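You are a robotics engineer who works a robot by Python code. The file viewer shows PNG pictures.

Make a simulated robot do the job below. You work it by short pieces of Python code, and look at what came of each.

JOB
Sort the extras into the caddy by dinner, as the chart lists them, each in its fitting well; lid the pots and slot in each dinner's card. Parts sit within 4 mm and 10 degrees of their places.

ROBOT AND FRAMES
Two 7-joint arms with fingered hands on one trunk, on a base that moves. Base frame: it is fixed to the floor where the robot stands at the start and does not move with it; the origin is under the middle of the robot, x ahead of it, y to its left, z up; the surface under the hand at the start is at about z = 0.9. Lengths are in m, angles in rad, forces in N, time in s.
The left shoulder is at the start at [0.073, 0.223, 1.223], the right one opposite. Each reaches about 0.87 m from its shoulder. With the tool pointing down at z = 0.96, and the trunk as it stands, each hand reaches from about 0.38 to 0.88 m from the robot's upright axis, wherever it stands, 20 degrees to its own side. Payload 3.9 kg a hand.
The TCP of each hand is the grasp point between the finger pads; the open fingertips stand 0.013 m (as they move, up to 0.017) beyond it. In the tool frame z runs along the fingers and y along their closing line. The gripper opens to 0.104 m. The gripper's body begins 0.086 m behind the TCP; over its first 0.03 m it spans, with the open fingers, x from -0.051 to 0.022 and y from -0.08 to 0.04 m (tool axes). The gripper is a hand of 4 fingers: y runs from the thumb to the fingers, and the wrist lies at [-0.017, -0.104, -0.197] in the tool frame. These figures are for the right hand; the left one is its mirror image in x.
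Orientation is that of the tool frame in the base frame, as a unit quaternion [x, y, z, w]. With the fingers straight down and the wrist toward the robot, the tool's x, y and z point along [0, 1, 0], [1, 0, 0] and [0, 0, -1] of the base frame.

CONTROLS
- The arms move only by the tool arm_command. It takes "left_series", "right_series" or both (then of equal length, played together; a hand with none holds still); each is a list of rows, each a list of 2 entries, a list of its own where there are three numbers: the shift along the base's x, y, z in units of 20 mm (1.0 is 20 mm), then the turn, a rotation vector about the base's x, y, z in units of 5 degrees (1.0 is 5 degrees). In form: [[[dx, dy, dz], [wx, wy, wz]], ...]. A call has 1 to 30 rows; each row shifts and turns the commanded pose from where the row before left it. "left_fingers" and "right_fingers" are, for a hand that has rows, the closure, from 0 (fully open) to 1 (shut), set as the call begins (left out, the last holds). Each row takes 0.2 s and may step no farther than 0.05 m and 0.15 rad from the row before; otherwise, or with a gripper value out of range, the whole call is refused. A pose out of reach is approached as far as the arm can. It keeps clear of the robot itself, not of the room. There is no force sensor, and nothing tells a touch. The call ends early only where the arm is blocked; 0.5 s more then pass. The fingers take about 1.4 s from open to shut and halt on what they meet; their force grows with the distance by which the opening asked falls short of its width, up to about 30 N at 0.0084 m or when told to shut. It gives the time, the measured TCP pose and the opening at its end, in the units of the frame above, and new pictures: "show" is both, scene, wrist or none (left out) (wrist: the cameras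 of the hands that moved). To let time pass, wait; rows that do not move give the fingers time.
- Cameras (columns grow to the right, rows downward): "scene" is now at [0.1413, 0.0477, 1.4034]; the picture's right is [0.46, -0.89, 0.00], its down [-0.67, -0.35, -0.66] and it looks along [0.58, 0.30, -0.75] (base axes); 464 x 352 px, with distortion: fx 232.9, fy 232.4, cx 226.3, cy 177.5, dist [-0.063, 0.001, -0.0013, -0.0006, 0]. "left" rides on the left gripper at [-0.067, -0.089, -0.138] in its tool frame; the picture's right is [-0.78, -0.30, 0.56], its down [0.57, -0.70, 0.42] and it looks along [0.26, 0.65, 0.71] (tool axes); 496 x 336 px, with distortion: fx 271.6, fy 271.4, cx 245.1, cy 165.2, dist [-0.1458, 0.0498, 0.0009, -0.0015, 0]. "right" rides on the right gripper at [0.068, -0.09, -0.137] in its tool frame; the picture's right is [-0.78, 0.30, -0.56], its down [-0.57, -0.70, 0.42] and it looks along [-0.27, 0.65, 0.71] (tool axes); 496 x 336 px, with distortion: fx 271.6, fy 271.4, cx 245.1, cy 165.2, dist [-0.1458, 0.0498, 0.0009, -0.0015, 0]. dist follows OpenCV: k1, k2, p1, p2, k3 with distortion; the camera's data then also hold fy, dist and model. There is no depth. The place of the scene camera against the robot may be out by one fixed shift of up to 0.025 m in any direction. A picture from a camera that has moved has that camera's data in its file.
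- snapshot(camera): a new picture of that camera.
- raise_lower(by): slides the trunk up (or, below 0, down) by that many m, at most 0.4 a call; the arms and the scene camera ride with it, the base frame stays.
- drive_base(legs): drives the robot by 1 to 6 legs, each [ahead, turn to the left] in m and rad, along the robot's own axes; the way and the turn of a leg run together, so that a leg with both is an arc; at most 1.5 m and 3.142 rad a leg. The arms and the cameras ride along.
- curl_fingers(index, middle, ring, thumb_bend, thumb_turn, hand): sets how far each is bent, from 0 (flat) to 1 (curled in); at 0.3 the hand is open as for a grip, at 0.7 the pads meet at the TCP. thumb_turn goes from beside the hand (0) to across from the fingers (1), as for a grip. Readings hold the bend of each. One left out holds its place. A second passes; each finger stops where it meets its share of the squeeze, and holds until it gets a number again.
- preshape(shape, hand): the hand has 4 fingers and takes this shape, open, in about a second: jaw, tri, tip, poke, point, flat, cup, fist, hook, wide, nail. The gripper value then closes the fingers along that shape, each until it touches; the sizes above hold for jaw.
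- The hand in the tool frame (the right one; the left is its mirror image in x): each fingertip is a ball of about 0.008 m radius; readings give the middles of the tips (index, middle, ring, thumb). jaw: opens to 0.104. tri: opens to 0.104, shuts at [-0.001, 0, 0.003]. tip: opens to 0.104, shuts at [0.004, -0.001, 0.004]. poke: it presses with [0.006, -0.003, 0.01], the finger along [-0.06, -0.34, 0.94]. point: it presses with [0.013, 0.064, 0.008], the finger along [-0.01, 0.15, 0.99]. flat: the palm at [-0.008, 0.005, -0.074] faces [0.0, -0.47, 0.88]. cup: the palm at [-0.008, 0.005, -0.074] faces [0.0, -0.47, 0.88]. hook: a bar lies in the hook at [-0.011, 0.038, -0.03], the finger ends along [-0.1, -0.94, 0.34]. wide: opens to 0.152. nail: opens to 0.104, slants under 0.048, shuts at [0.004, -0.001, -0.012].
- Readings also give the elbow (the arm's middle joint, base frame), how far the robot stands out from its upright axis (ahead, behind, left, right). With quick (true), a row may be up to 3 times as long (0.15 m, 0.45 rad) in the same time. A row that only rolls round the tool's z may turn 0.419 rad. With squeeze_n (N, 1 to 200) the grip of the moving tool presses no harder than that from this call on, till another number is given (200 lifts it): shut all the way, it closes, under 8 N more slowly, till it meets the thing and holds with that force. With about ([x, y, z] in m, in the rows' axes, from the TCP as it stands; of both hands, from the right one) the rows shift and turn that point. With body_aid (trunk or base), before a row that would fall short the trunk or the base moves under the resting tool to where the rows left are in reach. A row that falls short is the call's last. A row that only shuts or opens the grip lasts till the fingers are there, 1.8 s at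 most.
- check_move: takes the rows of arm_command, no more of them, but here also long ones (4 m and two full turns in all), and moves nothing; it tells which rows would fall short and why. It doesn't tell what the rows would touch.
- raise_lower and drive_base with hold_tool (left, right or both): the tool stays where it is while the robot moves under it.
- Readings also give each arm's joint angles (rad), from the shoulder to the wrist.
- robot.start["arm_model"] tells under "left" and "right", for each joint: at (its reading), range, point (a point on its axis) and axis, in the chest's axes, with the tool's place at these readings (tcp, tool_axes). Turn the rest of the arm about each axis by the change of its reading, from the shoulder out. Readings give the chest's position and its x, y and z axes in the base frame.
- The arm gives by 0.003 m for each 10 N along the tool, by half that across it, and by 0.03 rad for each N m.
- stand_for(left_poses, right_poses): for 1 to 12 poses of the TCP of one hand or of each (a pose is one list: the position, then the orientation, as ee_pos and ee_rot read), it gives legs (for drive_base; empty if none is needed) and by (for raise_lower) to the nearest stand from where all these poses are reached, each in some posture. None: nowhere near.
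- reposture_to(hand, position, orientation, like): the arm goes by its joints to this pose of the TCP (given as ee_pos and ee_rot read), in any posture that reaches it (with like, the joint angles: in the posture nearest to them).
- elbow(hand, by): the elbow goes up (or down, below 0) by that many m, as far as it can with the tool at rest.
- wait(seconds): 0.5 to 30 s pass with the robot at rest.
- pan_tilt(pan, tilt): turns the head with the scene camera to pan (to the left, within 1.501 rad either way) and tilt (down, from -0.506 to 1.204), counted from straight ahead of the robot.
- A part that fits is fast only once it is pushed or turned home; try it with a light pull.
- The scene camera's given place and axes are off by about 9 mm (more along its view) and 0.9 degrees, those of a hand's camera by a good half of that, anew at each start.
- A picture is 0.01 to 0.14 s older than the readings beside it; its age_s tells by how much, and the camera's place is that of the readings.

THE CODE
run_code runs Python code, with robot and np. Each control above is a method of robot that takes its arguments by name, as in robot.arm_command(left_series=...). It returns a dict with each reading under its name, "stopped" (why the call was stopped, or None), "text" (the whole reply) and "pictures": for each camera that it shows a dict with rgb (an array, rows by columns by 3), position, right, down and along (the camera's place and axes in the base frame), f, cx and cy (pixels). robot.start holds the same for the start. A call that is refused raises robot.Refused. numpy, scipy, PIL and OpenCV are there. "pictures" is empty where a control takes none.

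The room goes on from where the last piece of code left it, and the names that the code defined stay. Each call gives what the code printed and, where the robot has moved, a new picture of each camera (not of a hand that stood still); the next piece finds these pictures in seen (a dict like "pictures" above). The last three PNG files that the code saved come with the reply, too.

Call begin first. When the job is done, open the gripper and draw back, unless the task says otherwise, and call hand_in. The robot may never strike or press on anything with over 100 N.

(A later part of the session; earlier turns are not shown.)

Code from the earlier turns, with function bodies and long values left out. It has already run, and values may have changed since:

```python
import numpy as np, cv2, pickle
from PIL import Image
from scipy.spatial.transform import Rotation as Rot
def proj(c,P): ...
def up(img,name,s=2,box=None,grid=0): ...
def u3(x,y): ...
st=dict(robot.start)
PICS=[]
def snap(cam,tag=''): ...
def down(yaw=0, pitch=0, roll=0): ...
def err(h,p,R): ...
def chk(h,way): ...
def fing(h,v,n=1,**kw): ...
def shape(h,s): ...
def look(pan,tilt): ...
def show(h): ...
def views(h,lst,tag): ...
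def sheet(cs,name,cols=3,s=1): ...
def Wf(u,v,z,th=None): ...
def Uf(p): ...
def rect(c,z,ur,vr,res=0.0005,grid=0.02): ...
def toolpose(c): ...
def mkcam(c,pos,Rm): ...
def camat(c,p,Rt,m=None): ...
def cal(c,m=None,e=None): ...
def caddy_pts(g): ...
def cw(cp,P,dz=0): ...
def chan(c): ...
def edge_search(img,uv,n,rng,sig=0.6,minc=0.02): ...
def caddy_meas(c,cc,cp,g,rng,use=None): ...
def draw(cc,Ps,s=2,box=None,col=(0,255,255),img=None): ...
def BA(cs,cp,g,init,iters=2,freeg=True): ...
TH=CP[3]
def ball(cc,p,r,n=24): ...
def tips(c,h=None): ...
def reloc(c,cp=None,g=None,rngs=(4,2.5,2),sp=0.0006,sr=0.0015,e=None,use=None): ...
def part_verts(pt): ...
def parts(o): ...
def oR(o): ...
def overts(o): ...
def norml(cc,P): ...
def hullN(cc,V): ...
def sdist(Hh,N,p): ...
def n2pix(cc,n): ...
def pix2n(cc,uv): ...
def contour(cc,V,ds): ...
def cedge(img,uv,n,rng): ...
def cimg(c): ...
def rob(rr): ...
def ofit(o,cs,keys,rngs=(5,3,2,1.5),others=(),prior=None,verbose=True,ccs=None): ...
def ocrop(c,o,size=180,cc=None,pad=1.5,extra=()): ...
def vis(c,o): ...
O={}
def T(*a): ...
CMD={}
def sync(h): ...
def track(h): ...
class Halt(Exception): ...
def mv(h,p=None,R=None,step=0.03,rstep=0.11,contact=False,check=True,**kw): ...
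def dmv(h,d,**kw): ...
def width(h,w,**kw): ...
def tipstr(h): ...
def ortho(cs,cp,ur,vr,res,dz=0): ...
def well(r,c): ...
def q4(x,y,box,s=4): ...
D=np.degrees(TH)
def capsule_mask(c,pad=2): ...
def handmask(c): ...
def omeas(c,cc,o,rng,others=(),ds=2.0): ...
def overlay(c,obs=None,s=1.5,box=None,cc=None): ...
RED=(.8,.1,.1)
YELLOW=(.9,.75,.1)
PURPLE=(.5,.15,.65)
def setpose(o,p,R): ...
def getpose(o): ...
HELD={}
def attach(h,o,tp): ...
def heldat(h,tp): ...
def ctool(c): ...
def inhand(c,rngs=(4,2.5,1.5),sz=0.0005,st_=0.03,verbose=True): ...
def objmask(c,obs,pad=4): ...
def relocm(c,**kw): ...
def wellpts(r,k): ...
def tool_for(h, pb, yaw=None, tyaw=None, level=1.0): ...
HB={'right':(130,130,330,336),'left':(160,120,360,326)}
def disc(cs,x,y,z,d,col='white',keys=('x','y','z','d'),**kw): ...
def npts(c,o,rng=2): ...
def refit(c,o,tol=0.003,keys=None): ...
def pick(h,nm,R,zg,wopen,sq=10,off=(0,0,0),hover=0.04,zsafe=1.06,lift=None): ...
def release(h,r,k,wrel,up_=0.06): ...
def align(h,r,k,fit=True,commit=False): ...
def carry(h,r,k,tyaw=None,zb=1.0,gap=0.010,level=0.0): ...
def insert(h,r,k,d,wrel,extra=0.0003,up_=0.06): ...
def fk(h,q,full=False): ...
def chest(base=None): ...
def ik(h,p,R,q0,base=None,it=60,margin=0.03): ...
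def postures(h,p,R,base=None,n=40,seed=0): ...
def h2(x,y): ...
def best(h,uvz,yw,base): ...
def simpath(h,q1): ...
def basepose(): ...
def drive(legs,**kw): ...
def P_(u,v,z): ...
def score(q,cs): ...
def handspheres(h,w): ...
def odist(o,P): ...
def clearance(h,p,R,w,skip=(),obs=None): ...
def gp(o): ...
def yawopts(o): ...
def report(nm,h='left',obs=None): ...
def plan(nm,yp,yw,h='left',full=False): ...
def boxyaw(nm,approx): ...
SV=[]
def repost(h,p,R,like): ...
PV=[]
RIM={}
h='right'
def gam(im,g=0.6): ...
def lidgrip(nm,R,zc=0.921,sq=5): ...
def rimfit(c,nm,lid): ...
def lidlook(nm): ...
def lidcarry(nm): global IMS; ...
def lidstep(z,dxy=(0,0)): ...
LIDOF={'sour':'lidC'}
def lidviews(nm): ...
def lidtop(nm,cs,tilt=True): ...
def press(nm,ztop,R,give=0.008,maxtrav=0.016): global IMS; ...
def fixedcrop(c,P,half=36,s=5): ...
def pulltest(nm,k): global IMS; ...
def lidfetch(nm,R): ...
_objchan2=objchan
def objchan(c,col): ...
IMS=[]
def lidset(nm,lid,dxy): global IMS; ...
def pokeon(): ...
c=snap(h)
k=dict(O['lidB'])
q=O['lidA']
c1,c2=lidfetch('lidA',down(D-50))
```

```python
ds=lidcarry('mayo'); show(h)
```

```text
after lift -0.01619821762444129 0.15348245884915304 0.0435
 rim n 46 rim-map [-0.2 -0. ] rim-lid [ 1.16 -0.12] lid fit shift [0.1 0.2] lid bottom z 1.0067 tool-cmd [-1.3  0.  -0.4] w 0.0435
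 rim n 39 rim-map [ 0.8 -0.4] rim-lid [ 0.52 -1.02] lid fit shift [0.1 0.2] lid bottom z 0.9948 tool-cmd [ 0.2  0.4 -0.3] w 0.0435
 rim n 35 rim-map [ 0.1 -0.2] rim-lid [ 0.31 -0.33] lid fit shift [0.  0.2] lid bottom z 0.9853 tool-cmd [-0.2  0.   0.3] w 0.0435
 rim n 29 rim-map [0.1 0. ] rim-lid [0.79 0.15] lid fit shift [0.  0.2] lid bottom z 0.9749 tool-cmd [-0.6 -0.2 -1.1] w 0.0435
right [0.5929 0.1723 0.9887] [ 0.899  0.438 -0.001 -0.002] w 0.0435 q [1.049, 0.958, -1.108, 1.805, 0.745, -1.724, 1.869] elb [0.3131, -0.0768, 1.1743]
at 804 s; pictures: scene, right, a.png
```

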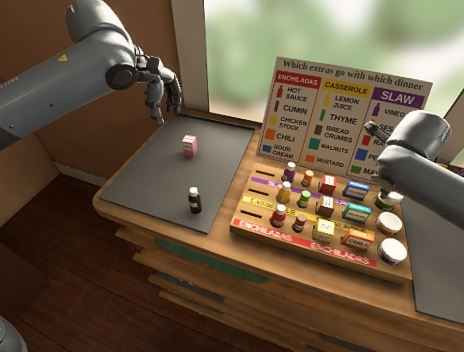

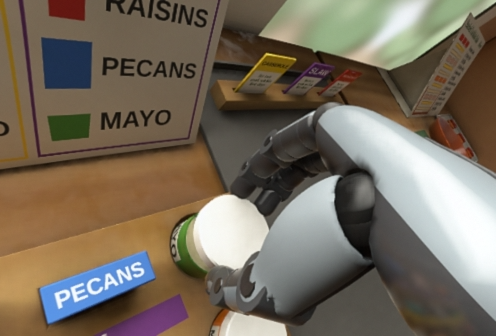

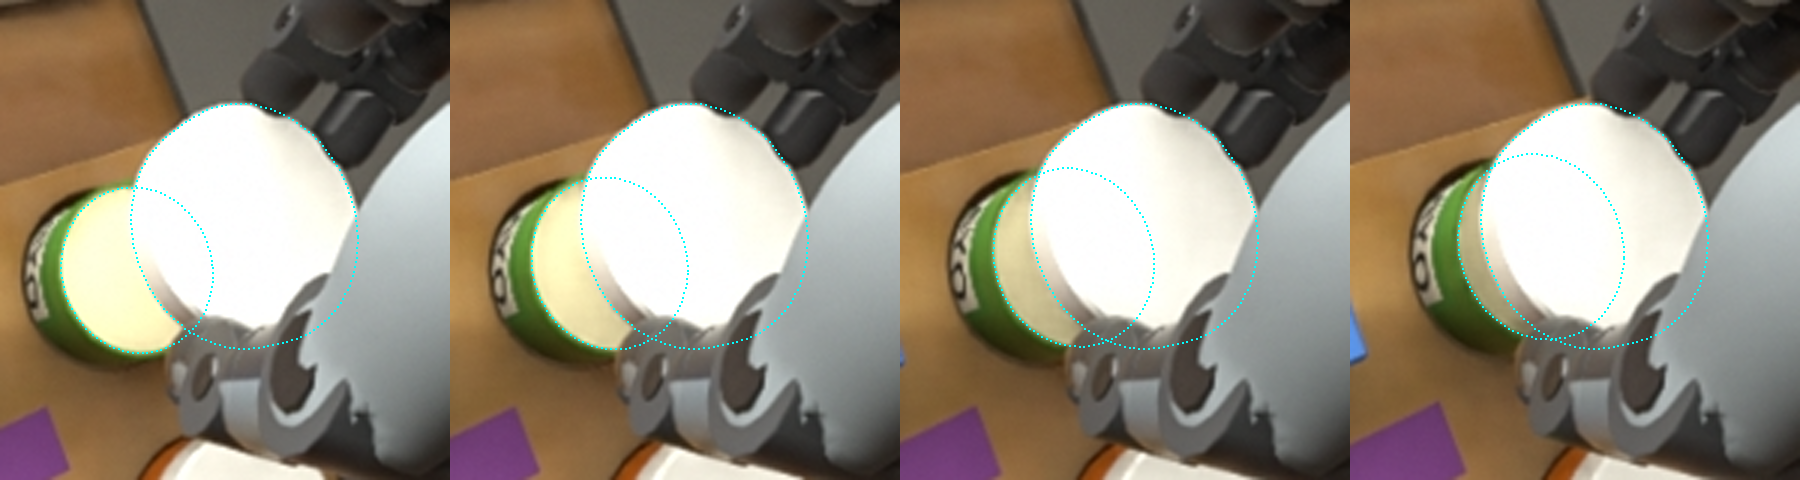

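```python
lidset('mayo','lidA',(0.0006,-0.0003))
PK=np.array([0.006,-0.009,0.007])
pokeon(); press('mayo',0.958,down(D-10),give=0.0065)
mv(h,np.r_[CMD[h][0][:2],1.04]); shape(h,'tri'); width(h,0.060)
mv(h,np.r_[CMD[h][0][:2],1.02],down(D-50)); c=snap(h); k=dict(O['lidA']); ofit(k,[c],['x','y'],(3,2,1.5)); O['lidA'].update(k)
pulltest('mayo',k); sheet(IMS,'b.png',4); show(h)
```

```text
z 0.9620 tool-cmd [-0.2 -0.1  0. ] lid shift [-0.   0.2] 0.0435 [[9, 28, 4], [-11, 29, 4], [-30, -6, -62], [0, -33, 2]]
z 0.9550 tool-cmd [ 0.1  0.1 -0.2] lid shift [-0.   0.2] 0.0435 [[9, 28, 4], [-11, 29, 4], [-30, -6, -62], [0, -33, 2]]
z 0.9520 tool-cmd [-0.3 -0.7 -0.8] lid shift [0.  0.2] 0.0435 [[9, 28, 4], [-11, 29, 4], [-30, -6, -62], [0, -33, 2]]
z 0.9490 tool-cmd [ 0.3  0.8 -0. ] lid shift [0.2 0.2] 0.0435 [[9, 28, 4], [-11, 29, 4], [-30, -6, -62], [0, -33, 2]]
z 0.9475 tool-cmd [-0.5  0.2  0.8] lid shift [ 0.4 -0.1] 0.0436 [[9, 28, 4], [-11, 27, 3], [-30, -6, -62], [0, -33, 2]]
[[6, -15, -4], [-10, -3, -47], [-30, -8, -54], [18, 17, -44]]
over 0 give [-0.3 -0.4  0. ] tcp z 0.9650 tip [6, -15, -4]
over 2 give [-0.9 -0.7  1.5] tcp z 0.9645 tip [5, -14, -3]
over 4 give [-0.3 -0.4  1. ] tcp z 0.9620 tip [5, -18, -7]
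over 6 give [-0.7 -0.4  2.8] tcp z 0.9618 tip [5, -18, -7]
over 8 give [-2.1  1.1  8. ] tcp z 0.9650 tip [6, -14, -2]
lidA x=596.4(0.1) y=172.9(0.1) n [87] med 0.45
0.0441 [[9, 28, 4], [-12, 29, 4], [-30, -6, -62], [0, -32, 3]]
[1.1795 0.3721 0.112 ]
0.044 [[9, 28, 4], [-12, 29, 4], [-30, -5, -63], [0, -32, 3]]
[ 0.2795 -0.4279 -0.088 ]
right [0.5962 0.1727 1.019 ] [0.8994 0.4372 0.001  0.001 ] w 0.0602 q [1.11, 0.972, -1.084, 1.812, 0.796, -1.772, 1.85] elb [0.3176, -0.0704, 1.1871]
at 842 s; pictures: scene, right, a.png, b.png
```

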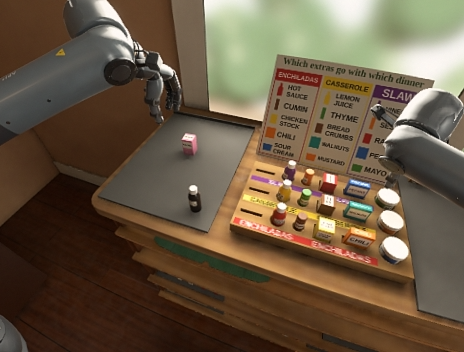

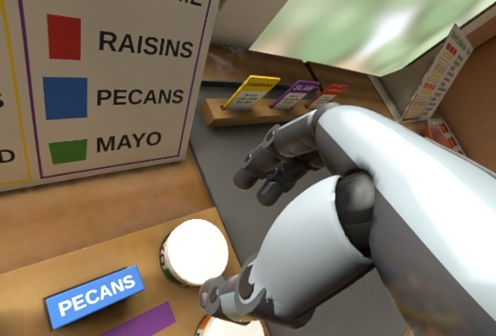

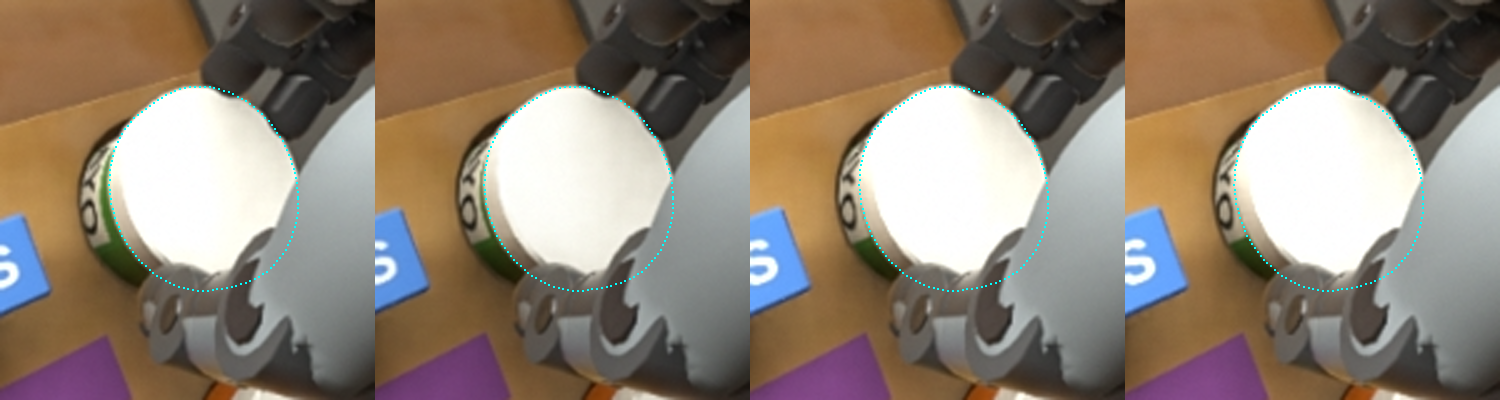

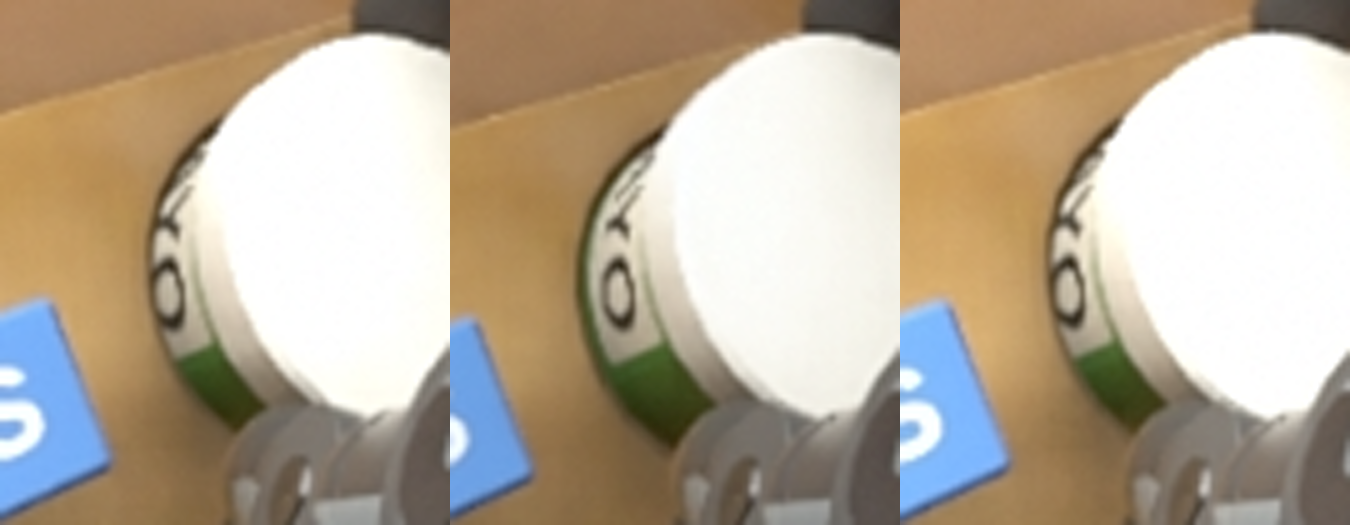

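```python
mv(h,np.r_[CMD[h][0][:2],1.07]); mv(h,P_(0.60,-0.10,1.07),down(D))
drive([[0.075,0]]); width(h,0.04)
CV=[]
for (u,v,z),R in (((0.72,-0.14,1.05),down(D,0)),((0.78,-0.17,1.06),down(D,-12)),((0.74,-0.24,1.05),down(D+5,0)),((0.77,-0.31,1.06),down(D+5,-10)),((0.70,-0.31,1.04),down(D-15,5))):
    try: mv('right',P_(u,v,z),R)
    except Halt as e: print((u,v),str(e)[:150]); continue
    CV.append(snap('right','cards'))
show(h)
for nm,v,col in(('cardC',-0.0927,YELLOW),('cardS',-0.183,PURPLE),('cardE',-0.2738,RED)):
    p=P_(0.7705,v,0); O[nm]=dict(name=nm,kind='box',x=p[0],y=p[1],z=0.922,lx=0.003,ly=0.048,h=0.066,yaw=TH,col=col,zmin=0.922,rx=0,ry=0,piv=0.0)
    q=O[nm]; ofit(q,[c for c in CV+[PICS[26],PICS[27],PICS[c1['id']]] if vis(c,q)>0.7],['x','y','h','lx','ly','yaw','rx','ry'],(3,2,1.5),prior=dict(rx=.03,ry=.03,lx=0.001)); print(Uf([q['x'],q['y'],0]))
sheet([overlay(c,[O[n] for n in('cardC','cardS','cardE')],2,(0,30,250,300)) for c in CV[:3]],'a.png',3)
```

```text
base u,v,head [0.0549 0.2614 0.0065] None
(0.77, -0.31) right hand would fall short: row 3, 4 (row 3: the arm is stretched; short by 0.009 m and 0.017 rad; no clear posture reaches the last pose from here; 
right [ 0.7485 -0.159   1.0398] [0.7242 0.6882 0.03   0.032 ] w 0.0402 q [0.771, 1.585, -0.864, 1.463, 1.344, -0.777, 0.499] elb [0.2741, -0.1827, 1.2468]
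cardC x=770.0(0.2) y=65.4(0.1) h=66.6(0.1) lx=5.3(0.2) ly=49.1(0.2) yaw=11.6(0.2) rx=-0.5(0.1) ry=1.8(0.2) n [64, 54, 68, 73, 64, 115] med 0.64
[ 0.7671 -0.0939  0.    ]
cardS x=787.9(0.2) y=-22.0(0.1) h=68.5(0.2) lx=1.3(0.3) ly=49.8(0.2) yaw=11.6(0.2) rx=-0.8(0.2) ry=1.9(0.2) n [35, 25, 56, 97, 62, 59, 43] med 0.53
[ 0.7666 -0.1831  0.    ]
cardE x=808.8(0.8) y=-110.2(0.2) h=66.9(0.9) lx=3.1(0.6) ly=49.9(0.4) yaw=11.7(0.5) rx=-0.1(0.3) ry=0.9(0.9) n [73, 52, 49] med 0.32
[ 0.769  -0.2737  0.    ]
at 854 s; pictures: scene, right, left, a.png
```

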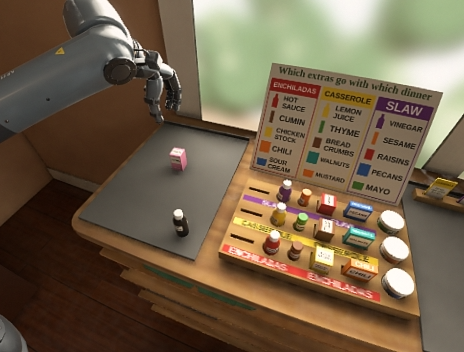

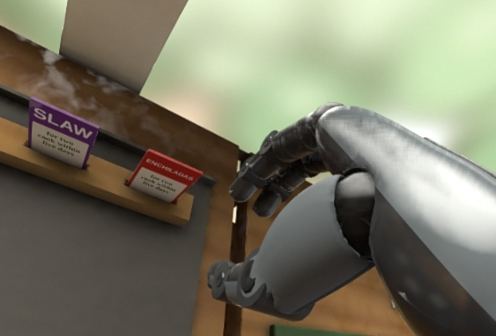

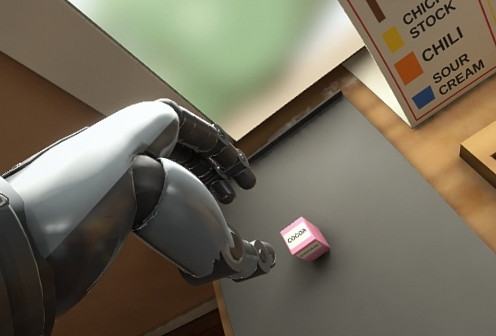

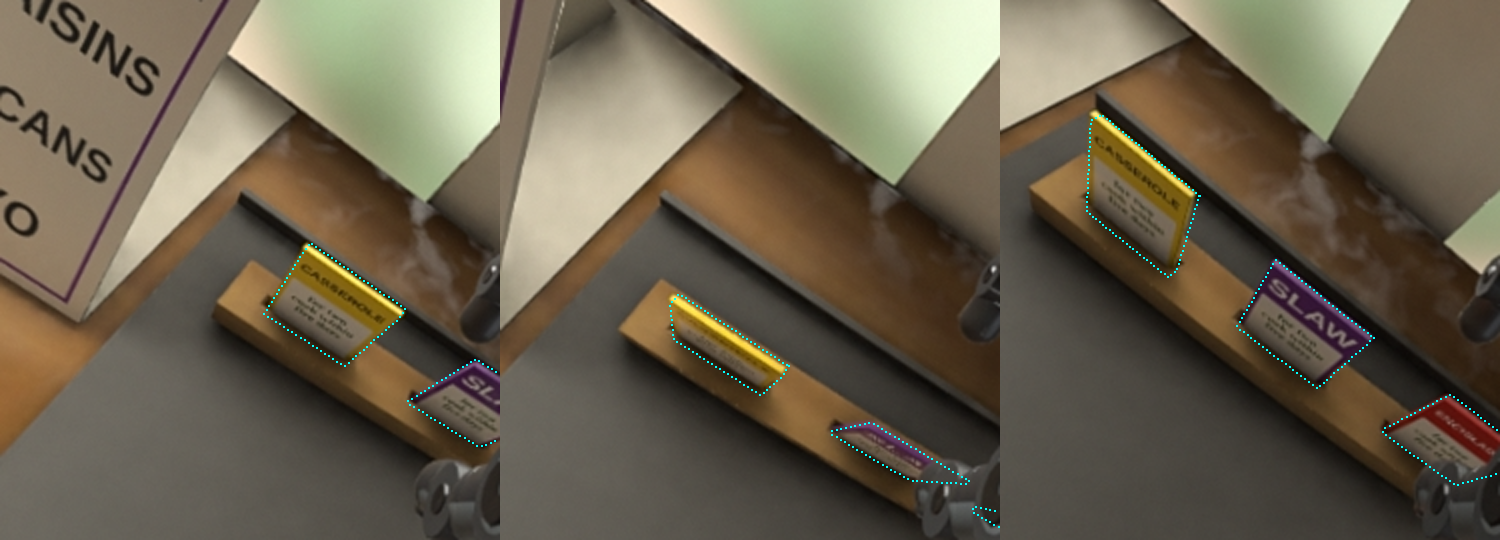

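```python
CD={'cardE':'ench','cardC':'cass','cardS':'slaw'}
for nm in CD:
    q=O[nm]; q.update(rx=0,ry=0,lx=0.003,ly=0.049,h=0.0665,yaw=TH); p=P_(0.7703,Uf([q['x'],q['y'],0])[1],0); q.update(x=p[0],y=p[1])
    ofit(q,[c for c in CV+[PICS[26],PICS[27]] if vis(c,q)>0.7],['x','y'],(2,1.5)); print(Uf([q['x'],q['y'],0]))
    w=well(CD[nm],'slot'); R=down(D)
    print(chk(h,[((q['x'],q['y'],1.03),R),((q['x'],q['y'],0.972),R),((q['x'],q['y'],1.07),R),(P_(0.6,0.0,1.08),R),((w[0],w[1],1.08),R),((w[0],w[1],0.97),R)])['text'].split('\n')[0][:400])
show('left')
```

```text
cardE x=810.1(0.1) y=-110.1(0.1) n [72, 50, 47] med 0.61
[ 0.7703 -0.2739  0.    ]
every row is in reach
cardC x=773.3(0.1) y=67.4(0.1) n [45, 43, 43, 68, 65] med 0.79
[ 0.7706 -0.0926  0.    ]
every row is in reach
cardS x=790.6(0.1) y=-20.9(0.1) n [28, 26, 63, 93, 58, 57] med 0.81
[ 0.7696 -0.1825  0.    ]
every row is in reach
left [0.479  0.7129 1.1185] [0.6298 0.7768 0.001  0.002 ] w 0.0409 q [0.447, 1.477, -0.185, 2.124, 1.227, -1.309, 0.724] elb [0.0479, 0.7926, 1.2091]
at 854 s; pictures: scene
```

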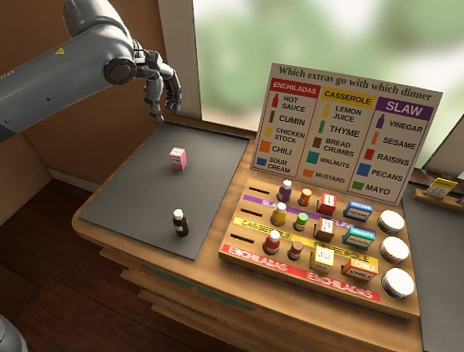

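```python
def cardpick(nm):
    global IMS; IMS=[]
    q=O[nm]; R=down(D); width(h,0.026); t=np.array([q['x'],q['y'],0])+R.apply([0.0015,0,0])
    mv(h,np.r_[CMD[h][0][:2],max(1.045,CMD[h][0][2])]); mv(h,t+[0,0,1.04],R); mv(h,t+[0,0,1.008],step=0.015); a=snap(h); IMS.append(overlay(a,[q],2,HB[h])); refit(a,q)
    mv(h,t+[0,0,0.972],step=0.01); b=snap(h); IMS.append(overlay(b,[q],2,HB[h])); k=dict(q); ofit(k,[b],['x','y'],(2.5,1.5))
    if np.hypot(k['x']-q['x'],k['y']-q['y'])>0.003: raise Halt('card moved')
    attach(h,q,ctool(b)); print(HELD[h]['p']*1e3)
    fing(h,1.0,squeeze_n=8); fing(h,1.0,n=3); print(st[h+'_width'],tipstr(h)); c=snap(h); IMS.append(overlay(c,[q],2,HB[h]))
    print(dmv(h,(0,0,0.024),step=0.005,contact=True)); mv(h,t+[0,0,1.02],step=0.012); print(st[h+'_width'],tipstr(h))
    c=snap(h); heldat(h,ctool(c)); IMS.append(overlay(c,[q],2,HB[h])); return c
try: c=cardpick('cardE')
finally: sheet(IMS,'a.png',4)
```

```text
cardE x=807.6(0.1) y=-111.0(0.1) yaw=9.9(0.6) n [43] med 0.26
cardE x=808.6(0.2) y=-109.6(0.1) n [30] med 0.45
[-0.6025  0.0532 50.1615]
0.0 [[8, 7, 3], [-11, 6, 4], [-30, -5, -63], [0, -8, 3]]
[-0.7796 -0.4689  0.128 ]
0.0 [[7, 8, 4], [-11, 5, 4], [-31, -4, -64], [0, -8, 3]]
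at 865 s; pictures: scene, right, a.png
```

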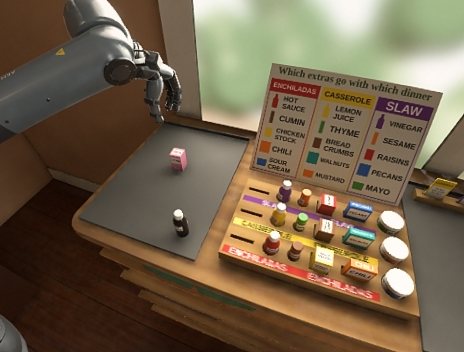

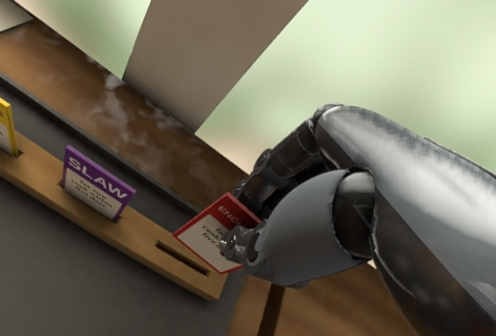

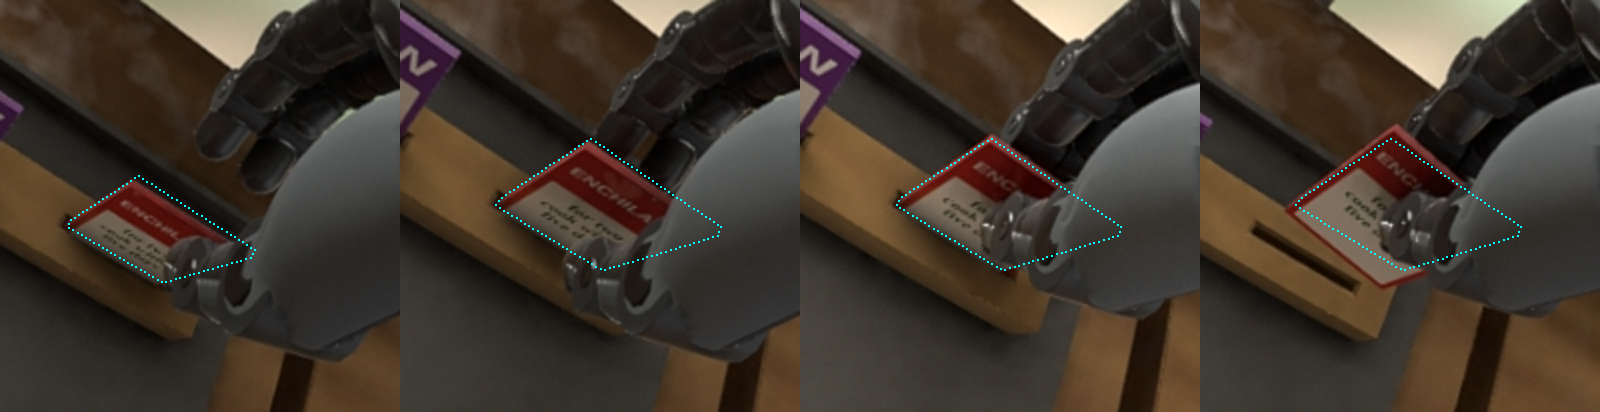

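```python
def extend(hgt):
    H=HELD[h]; q=H['o']; dh=hgt-q['h']; H['p']=H['p']-H['R'].apply([0,0,dh]); q['h']=hgt; q['piv']+=dh; q.pop('zmin',None)
extend(0.079); q=O['cardE']
mv(h,np.r_[CMD[h][0][:2],1.06]); mv(h,P_(0.62,-0.14,1.08)); c=snap(h)
heldat(h,ctool(c)); k=dict(q); k['yaw']-=0.14
ofit(k,[c],['x','y','z','rx','ry','yaw','h'],(7,5,3,2,1.5),prior=dict(x=.001,y=.001,z=0.003,h=0.003,rx=.1,ry=.1,yaw=.1)); print(ctool(c)[0],k['z']+k['h']-ctool(c)[0][2])
i0=overlay(c,[k],3,(150,160,300,310))
for y in(-85,-70):
    print(chk('left',[(P_(0.56,0.60,1.10),down(D+y)),(P_(0.55,0.56,1.05),down(D+y))])['text'].split('\n')[0][:200])
sheet([i0],'a.png')
```

```text
cardE x=635.4(0.9) y=-10.5(0.2) z=1019.4(1.5) rx=-0.3(0.3) ry=4.2(1.0) yaw=4.1(0.4) h=78.2(1.9) n [76] med 0.16
[ 0.6353 -0.0109  1.0794] 0.018209178885259636
every row is in reach
every row is in reach
at 868 s; pictures: scene, right, a.png
```

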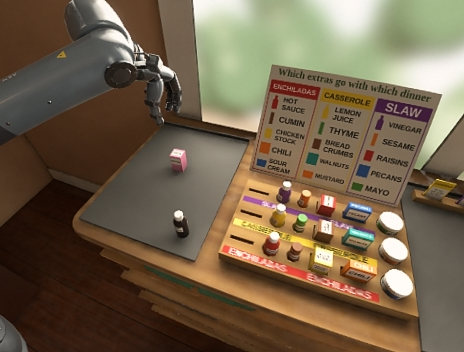

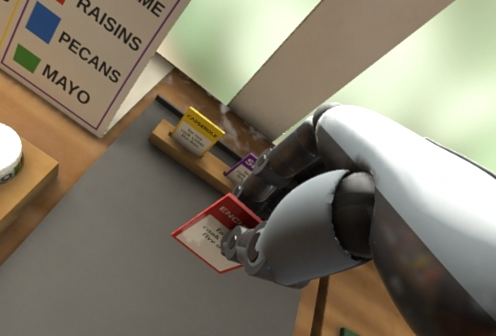

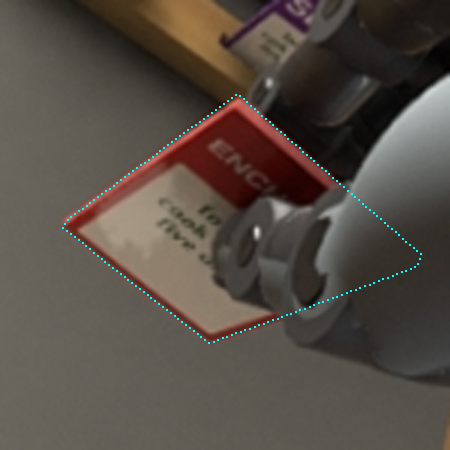

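```python
def commit(k,tp):
    H=HELD[h]; H['o'].update(k); po,Ro=getpose(H['o']); p,R=tp; H['p']=R.inv().apply(po-p); H['R']=R.inv()*Ro
    print(' held',(H['p']*1e3).round(1),np.degrees(H['R'].apply([0,0,1.])[:2]).round(1))
commit(k,ctool(c))
def cardcarry(r_):
    w=well(r_,'slot'); p,R=tool_for(h,w+[0,0,0.025],yaw=TH,tyaw=D,level=1.0)
    mv(h,P_(0.60,0.05,1.085),R); mv(h,[p[0],p[1],1.085]); show(h); mv(h,p,step=0.015); show(h)
cardcarry('ench')
mv('left',P_(0.56,0.63,1.10),down(D-80)); mv('left',P_(0.535,0.565,1.055),down(D-85,5)); show('left')
def twoview(r_):
    cr=snap('right'); cl=snap('left'); q=heldat(h,ctool(cr))
    print(' reloc R',relocm(cr,sp=0.001,sr=0.002)); 
    cl.pop('hm',None); m=objmask(cl,O.values()); S=handspheres('right',0.003); tp=ctool(cr); cc=cal(cl)
    for s in S:
        P=tp[0]+tp[1].apply(s[:3]); uv=proj(cc,P)[0]; cv2.circle(m,(int(uv[0]),int(uv[1])),int(s[3]*cc['f']/np.linalg.norm(P-cc['position'])+3),0,-1)
    cl['mask']=m; print(' reloc L',reloc(cl,sp=0.001,sr=0.002)); cl.pop('hm',None)
    m=np.ones_like(m)
    for s in S:
        P=tp[0]+tp[1].apply(s[:3]); uv=proj(cc,P)[0]; cv2.circle(m,(int(uv[0]),int(uv[1])),int(s[3]*cc['f']/np.linalg.norm(P-cc['position'])+1),0,-1)
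    cl['mask']=m; heldat(h,ctool(cr)); return cr,cl
def cardims(cr,cl,k,r_):
    w=well(r_,'slot'); uv=proj(cal(cl),w+[0,0,0.035])[0].astype(int); box=(max(0,uv[0]-56),max(0,uv[1]-62),max(0,uv[0]-56)+112,max(0,uv[1]-62)+124)
    i1=draw(cal(cl),wellpts(r_,'slot'),4,box,(255,0,255),overlay(cl,[k],4,box)); bx=(140,175,280,315)
    return [draw(cal(cr),wellpts(r_,'slot'),3.5,bx,(255,0,255),overlay(cr,[k],3.5,bx)),i1]
cr,cl=twoview('ench'); sheet(cardims(cr,cl,q,'ench')+[cl['rgb']],'a.png',3)
```

```text
held [ 1.1 -4.3 59.8] [-0.7  4.3]
right [0.3843 0.4516 1.0862] [0.578 0.815 0.03  0.027] w 0.0 q [1.457, 0.565, -1.258, 2.313, 0.85, -1.808, 1.808] elb [0.4255, 0.0817, 1.2316]
right [0.3837 0.4515 1.0199] [0.578 0.815 0.03  0.027] w 0.0 q [1.379, 0.548, -1.436, 2.29, 0.67, -1.723, 1.864] elb [0.4243, 0.0781, 1.2048]
left [0.4077 0.6639 1.056 ] [0.9877 0.15   0.006  0.043 ] w 0.0409 q [0.302, 1.215, 0.038, 1.918, 1.976, -1.573, -0.909] elb [0.0497, 0.7791, 1.142]
 reloc R (42, 0.17819056343314515, array([ 0.674 , -0.3222,  0.0677, -0.2779, -0.0093, -0.2128]))
 reloc L (47, 0.14805975791791073, array([-0.517 , -0.2938, -0.1435, -0.0331,  0.0749,  0.176 ]))
at 879 s; pictures: scene, right, left, a.png
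```

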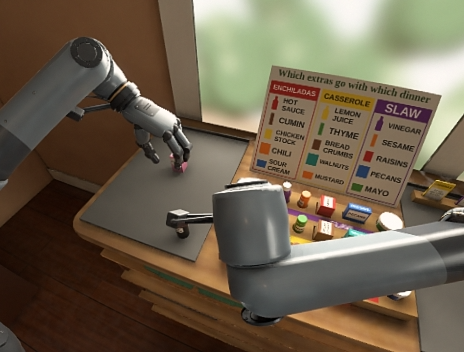

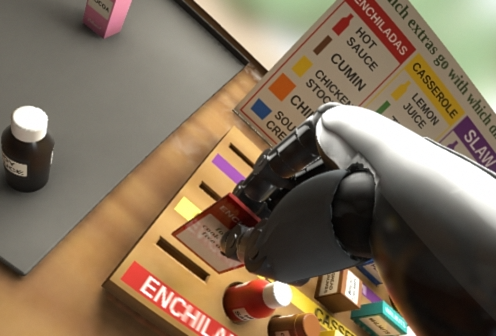

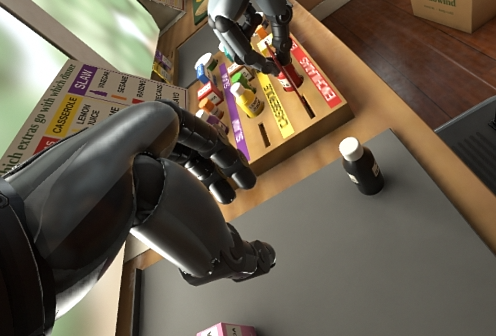

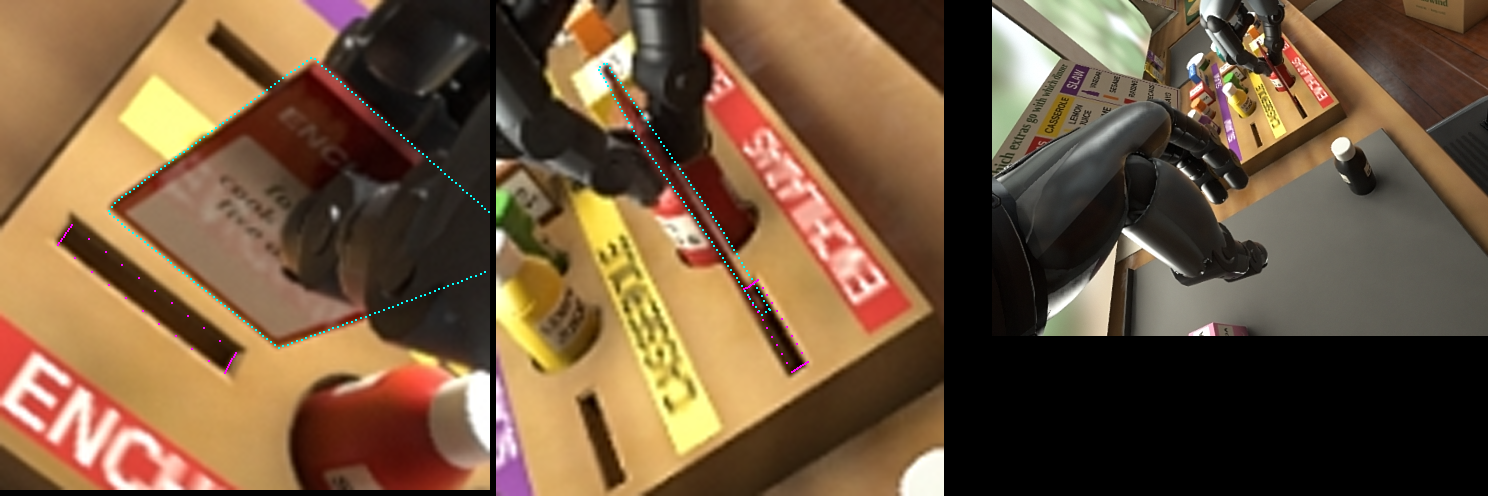

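```python
def carderr(r_):
    q=HELD[h]['o']; po,Ro=getpose(q); d=well(r_,'slot')-po; print(' slot-bottom (u,v,z)',(Uf(d)*1e3).round(1),'tilt',np.degrees([q['rx'],q['ry']]).round(1),'yaw',np.degrees(q['yaw']-TH).round(1)); return d
d=carderr('ench'); dmv(h,d+[0,0,0.004],step=0.008)
cr,cl=twoview('ench'); d=carderr('ench'); sheet(cardims(cr,cl,q,'ench'),'a.png',3)
```

```text
slot-bottom (u,v,z) [  0.8   0.  -24.9] tilt [ 0.2 -0. ] yaw -0.2
 reloc R (25, 0.20351691914931688, array([-0.0335, -0.0757, -0.1719, -0.1113,  0.1273, -0.3707]))
 reloc L (38, 0.1552052499720552, array([-0.4027, -0.2009, -0.2053,  0.0505,  0.0454, -0.1356]))
 slot-bottom (u,v,z) [-0.4 -0.1 -3.5] tilt [ 0.2 -0.1] yaw -0.3
at 880 s; pictures: scene, right, a.png
```

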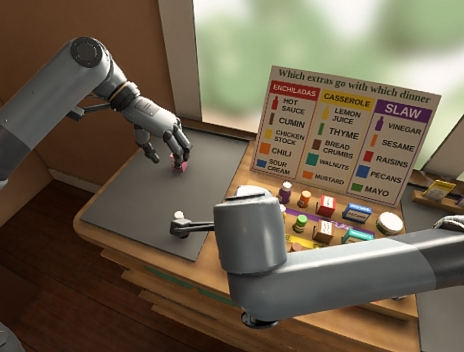

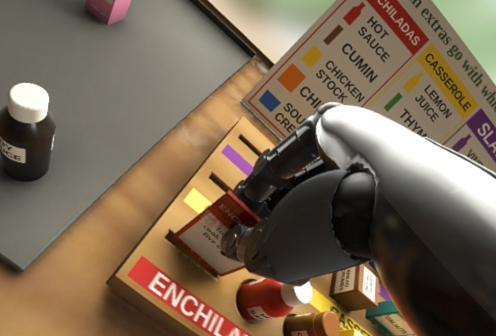

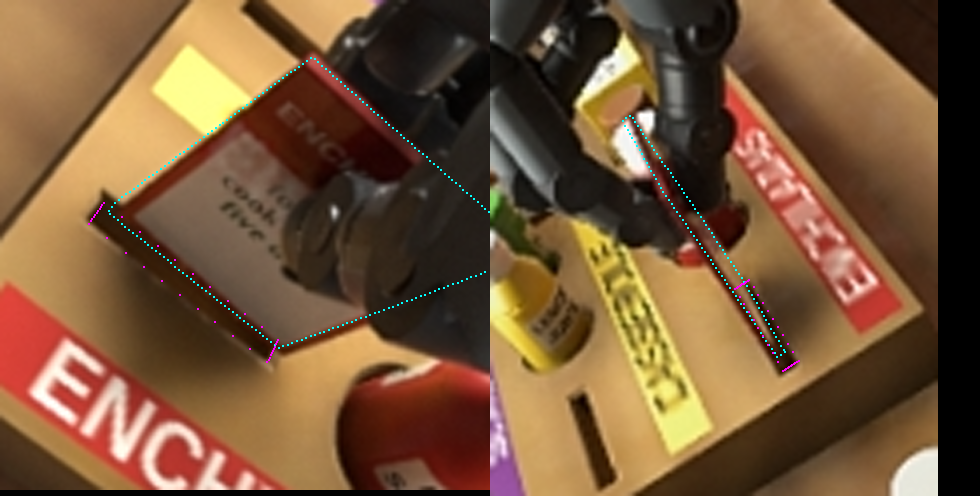

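```python
def cardins(r_,d,zmax=0.030):
    global IMS; IMS=[]; q=HELD[h]['o']; top=well(r_,'slot')[2]
    dmv(h,(d[0]*.6,d[1]*.6,d[2]+0.001),step=0.003,contact=True); z0=CMD[h][0][2]-0.001
    for dep in [0.004,0.009,0.015,0.020,0.023,0.025,0.027,0.029]:
        if dep>zmax: break
        mv(h,np.r_[CMD[h][0][:2],z0-dep],step=0.003,contact=True); c=snap(h); e=ctool(c)[0]-CMD[h][0]
        heldat(h,ctool(c)); k=dict(q,zmin=top); ofit(k,[c],['x','z'],(2.5,1.5),verbose=False,prior=dict(x=.001,z=.002))
        print('depth %.0f'%(dep*1e3),'give',(e*1e3).round(1),'slip x,z',round((k['x']-q['x'])*1e3,1),round((k['z']-q['z'])*1e3,1),tipstr(h))
        IMS.append(overlay(c,[q],2,(140,170,290,320)))
        if e[2]>0.0022 or k['z']-q['z']>0.002: break
    return dep
dep=cardins('ench',d); cr,cl=twoview('ench'); carderr('ench'); sheet(cardims(cr,cl,q,'ench'),'a.png',3)
```

```text
depth 4 give [-0.3  1.7  2.3] slip x,z 0.3 1.7 [[7, 9, 4], [-10, 5, 4], [-31, -4, -64], [0, -7, 3]]
 reloc R (25, 0.2140927800783459, array([-0.4659, -0.3937, -0.4508, -0.1886,  0.3278, -0.6134]))
 reloc L (38, 0.15527874962246216, array([ 0.3535,  0.0681, -0.039 ,  0.0347, -0.3961,  0.4503]))
 slot-bottom (u,v,z) [-0.1 -1.8  1.7] tilt [ 0.4 -0.3] yaw -0.2
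at 882 s; pictures: scene, right, a.png
```

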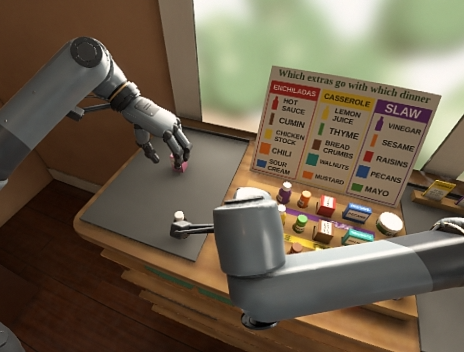

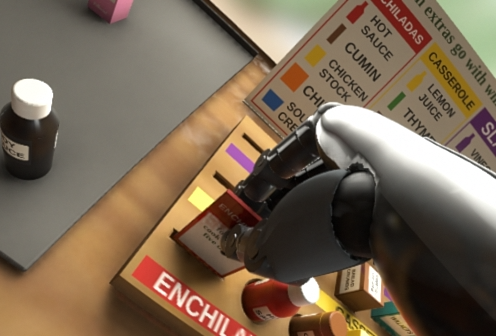

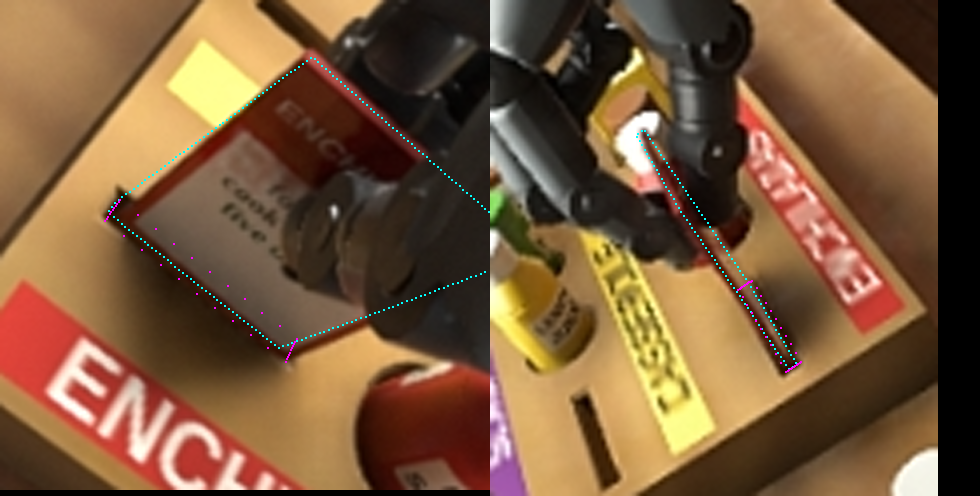

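```python
print(dmv(h,(0,0,0.018),step=0.005,contact=True)); cr,cl=twoview('ench')
k=dict(q,col=None); ofit(k,[cr],['x','y','z','rx','ry','yaw'],(3,2,1.5),prior=dict(x=.001,y=.001,z=0.001,rx=.05,ry=.05,yaw=.05)); print(q['x'],q['y'],q['z'])
po,Ro=getpose(k); print('slot-bottom',Uf(well('ench','slot')-po)*1e3)
bx=(150,185,260,295)
Image.fromarray(gam(draw(cal(cr),wellpts('ench','slot'),8,bx,(255,0,255),overlay(cr,[k],8,bx)),0.55)).save('a.png')
```

```text
[ 0.2301 -0.2742  0.5294]
 reloc R (36, 0.21597315776601966, array([ 0.0869, -0.1946, -0.2635, -0.245 ,  0.3535, -0.3026]))
 reloc L (46, 0.1640668573205443, array([ 0.641 , -0.5103,  0.3746, -0.4707, -0.4971,  0.7372]))
cardE x=385.4(0.6) y=451.2(0.1) z=949.6(0.7) rx=-1.1(0.2) ry=-0.6(0.3) yaw=9.0(0.4) n [73] med 0.13
0.38544172504700164 0.45162816025888664 0.9494582974989818
slot-bottom [ -0.2787   1.8344 -14.7234]
at 883 s; pictures: scene, right, a.png
```

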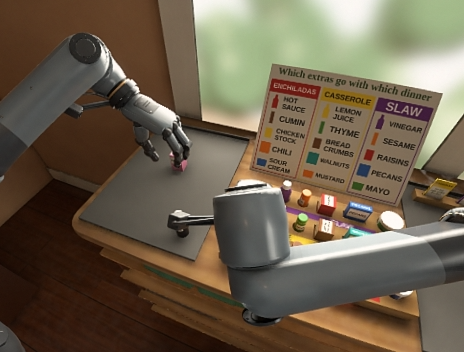

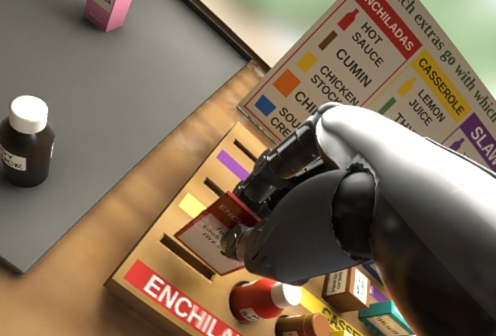

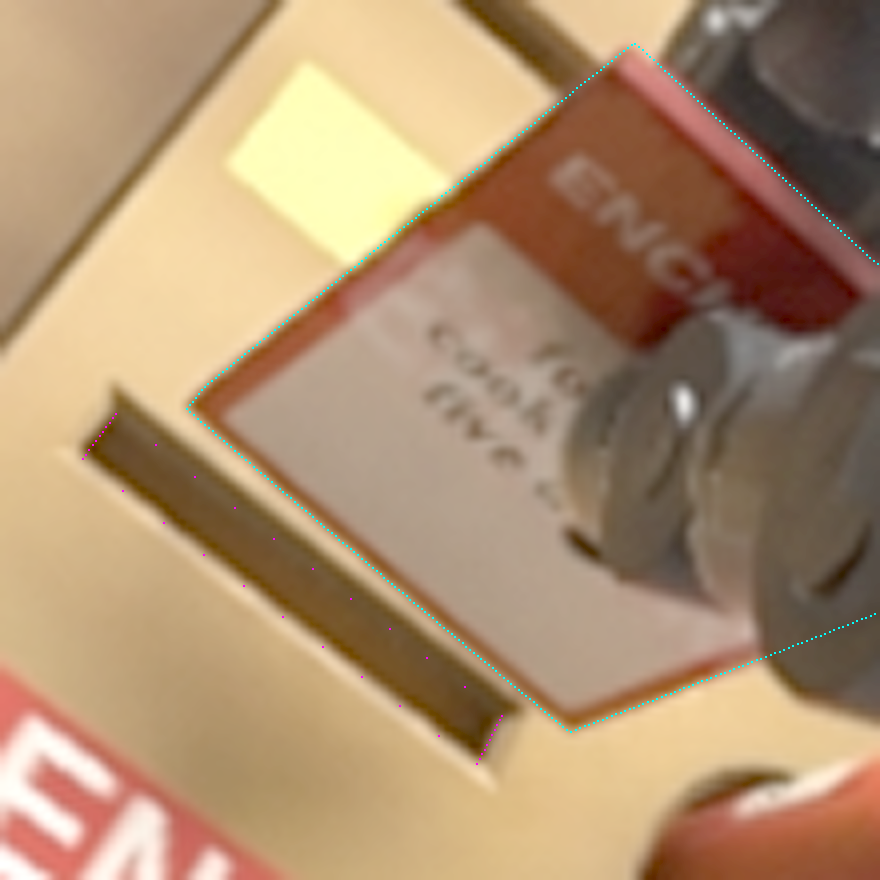

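```python
def cardalign(r_,gap):
    H=HELD[h]; q=H['o']; cr,cl=twoview(r_)
    k=dict(q,col=None); ofit(k,[cr],['x','y','z','rx','ry','yaw'],(2.5,1.5,1.2),prior=dict(x=.001,y=.001,z=0.0004,rx=.03,ry=.03,yaw=.03)); k['col']=q['col']
    commit(k,ctool(cr)); d=carderr(r_); ims=cardims(cr,cl,q,r_)
    tp=ctool(cr); a_=oR(q).apply([0,0,1.]); dR=Rot.from_rotvec([0,0,TH-q['yaw']])*Rot.from_rotvec(np.cross(a_,[0,0,1.]))
    Rn=dR*CMD[h][1]; pn=CMD[h][0]+d+[0,0,gap]+CMD[h][1].apply(H['p'])-Rn.apply(H['p'])
    return pn,Rn,d,ims
pn,Rn,d,ims=cardalign('ench',0.006); mv(h,pn,Rn,step=0.005)
pn,Rn,d,ims=cardalign('ench',0.004); sheet(ims,'a.png',3)
```

```text
reloc R (36, 0.20781573686682694, array([ 0.0885, -0.1963, -0.2679, -0.2492,  0.3502, -0.3027]))
 reloc L (46, 0.1577715861806344, array([ 0.6273, -0.4682,  0.3648, -0.4462, -0.4726,  0.7494]))
cardE x=385.5(0.4) y=451.3(0.1) z=949.5(0.4) rx=-1.2(0.2) ry=-0.6(0.3) yaw=9.2(0.3) n [74] med 0.10
 held [-0.8 -4.3 59.7] [0.8 4.3]
 slot-bottom (u,v,z) [ -0.4   1.9 -14.6] tilt [-1.2 -0.6] yaw -2.6
 reloc R (24, 0.23549873215814213, array([ 0.45  , -0.2985,  0.1925, -0.1669, -0.076 , -0.7068]))
 reloc L (42, 0.13867032413627606, array([ 0.793 , -0.2297,  0.3809, -0.4055, -0.5843,  0.5717]))
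cardE x=385.8(0.4) y=451.6(0.1) z=940.6(0.4) rx=-0.2(0.2) ry=-1.1(0.2) yaw=11.5(0.4) n [70] med 0.07
 held [-1.4 -2.9 59.7] [1.2 3.2]
 slot-bottom (u,v,z) [-1.4  0.8 -5.6] tilt [-0.2 -1.1] yaw -0.3
at 884 s; pictures: scene, right, a.png
```

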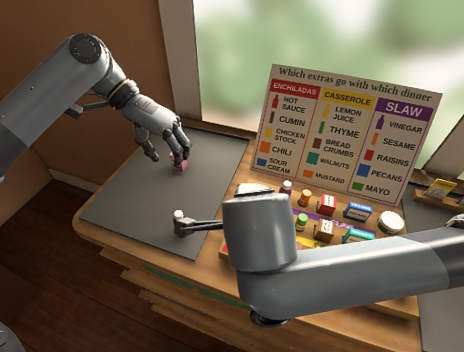

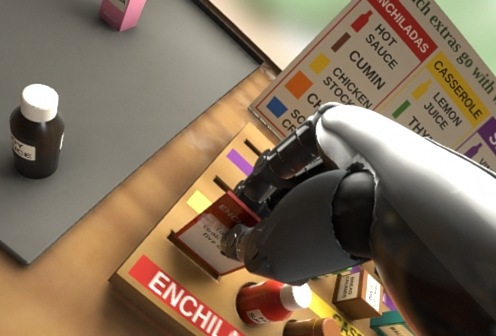

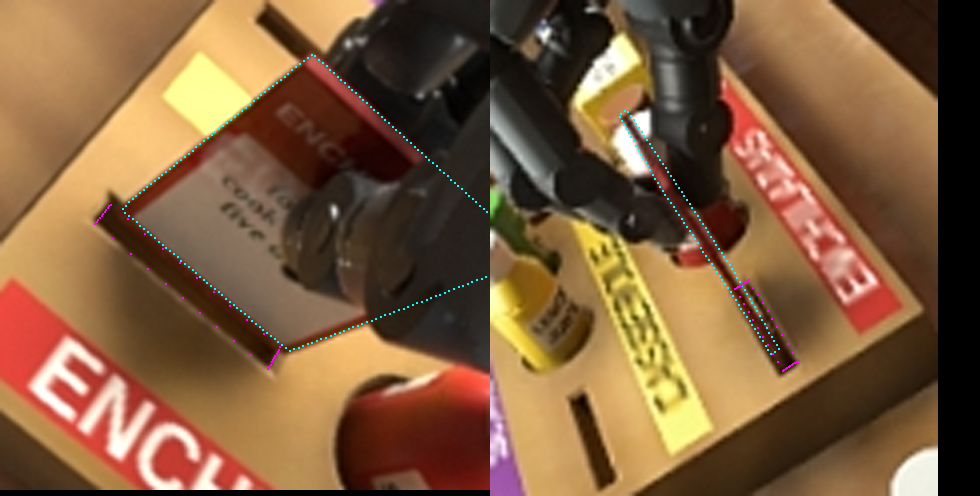

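```python
cr,cl=PICS[-2],PICS[-1]; cr0=PICS[-4]
kk=dict(q); heldat(h,ctool(cr0)); k=dict(q,col=None); ofit(k,[cr0],['x','y','z','rx','ry','yaw'],(2.5,1.5,1.2),prior=dict(x=.001,y=.001,z=0.0004,rx=.03,ry=.03,yaw=.03)); k['col']=RED; commit(k,ctool(cr0)); heldat(h,ctool(cr)); carderr('ench')
bx=(160,215,240,290); uv=proj(cal(cl),well('ench','slot')+[0,0,0.01])[0].astype(int); bl=(uv[0]-25,uv[1]-30,uv[0]+25,uv[1]+25)
sheet([gam(draw(cal(cr),wellpts('ench','slot'),7,bx,(255,0,255),overlay(cr,[q],7,bx)),0.55),gam(up(cr0,None,7,bx),0.55),gam(draw(cal(cl),wellpts('ench','slot'),10,bl,(255,0,255),overlay(cl,[q],10,bl)),0.6)],'a.png',3)
```

```text
cardE x=386.1(0.4) y=451.4(0.1) z=949.7(0.4) rx=-1.1(0.2) ry=-0.7(0.3) yaw=11.8(0.4) n [71] med 0.21
 held [-0.8 -3.6 59.6] [0.8 4.2]
 slot-bottom (u,v,z) [-0.6  0.3 -5.7] tilt [-0.1 -0. ] yaw 2.7
at 884 s; pictures: a.png
```

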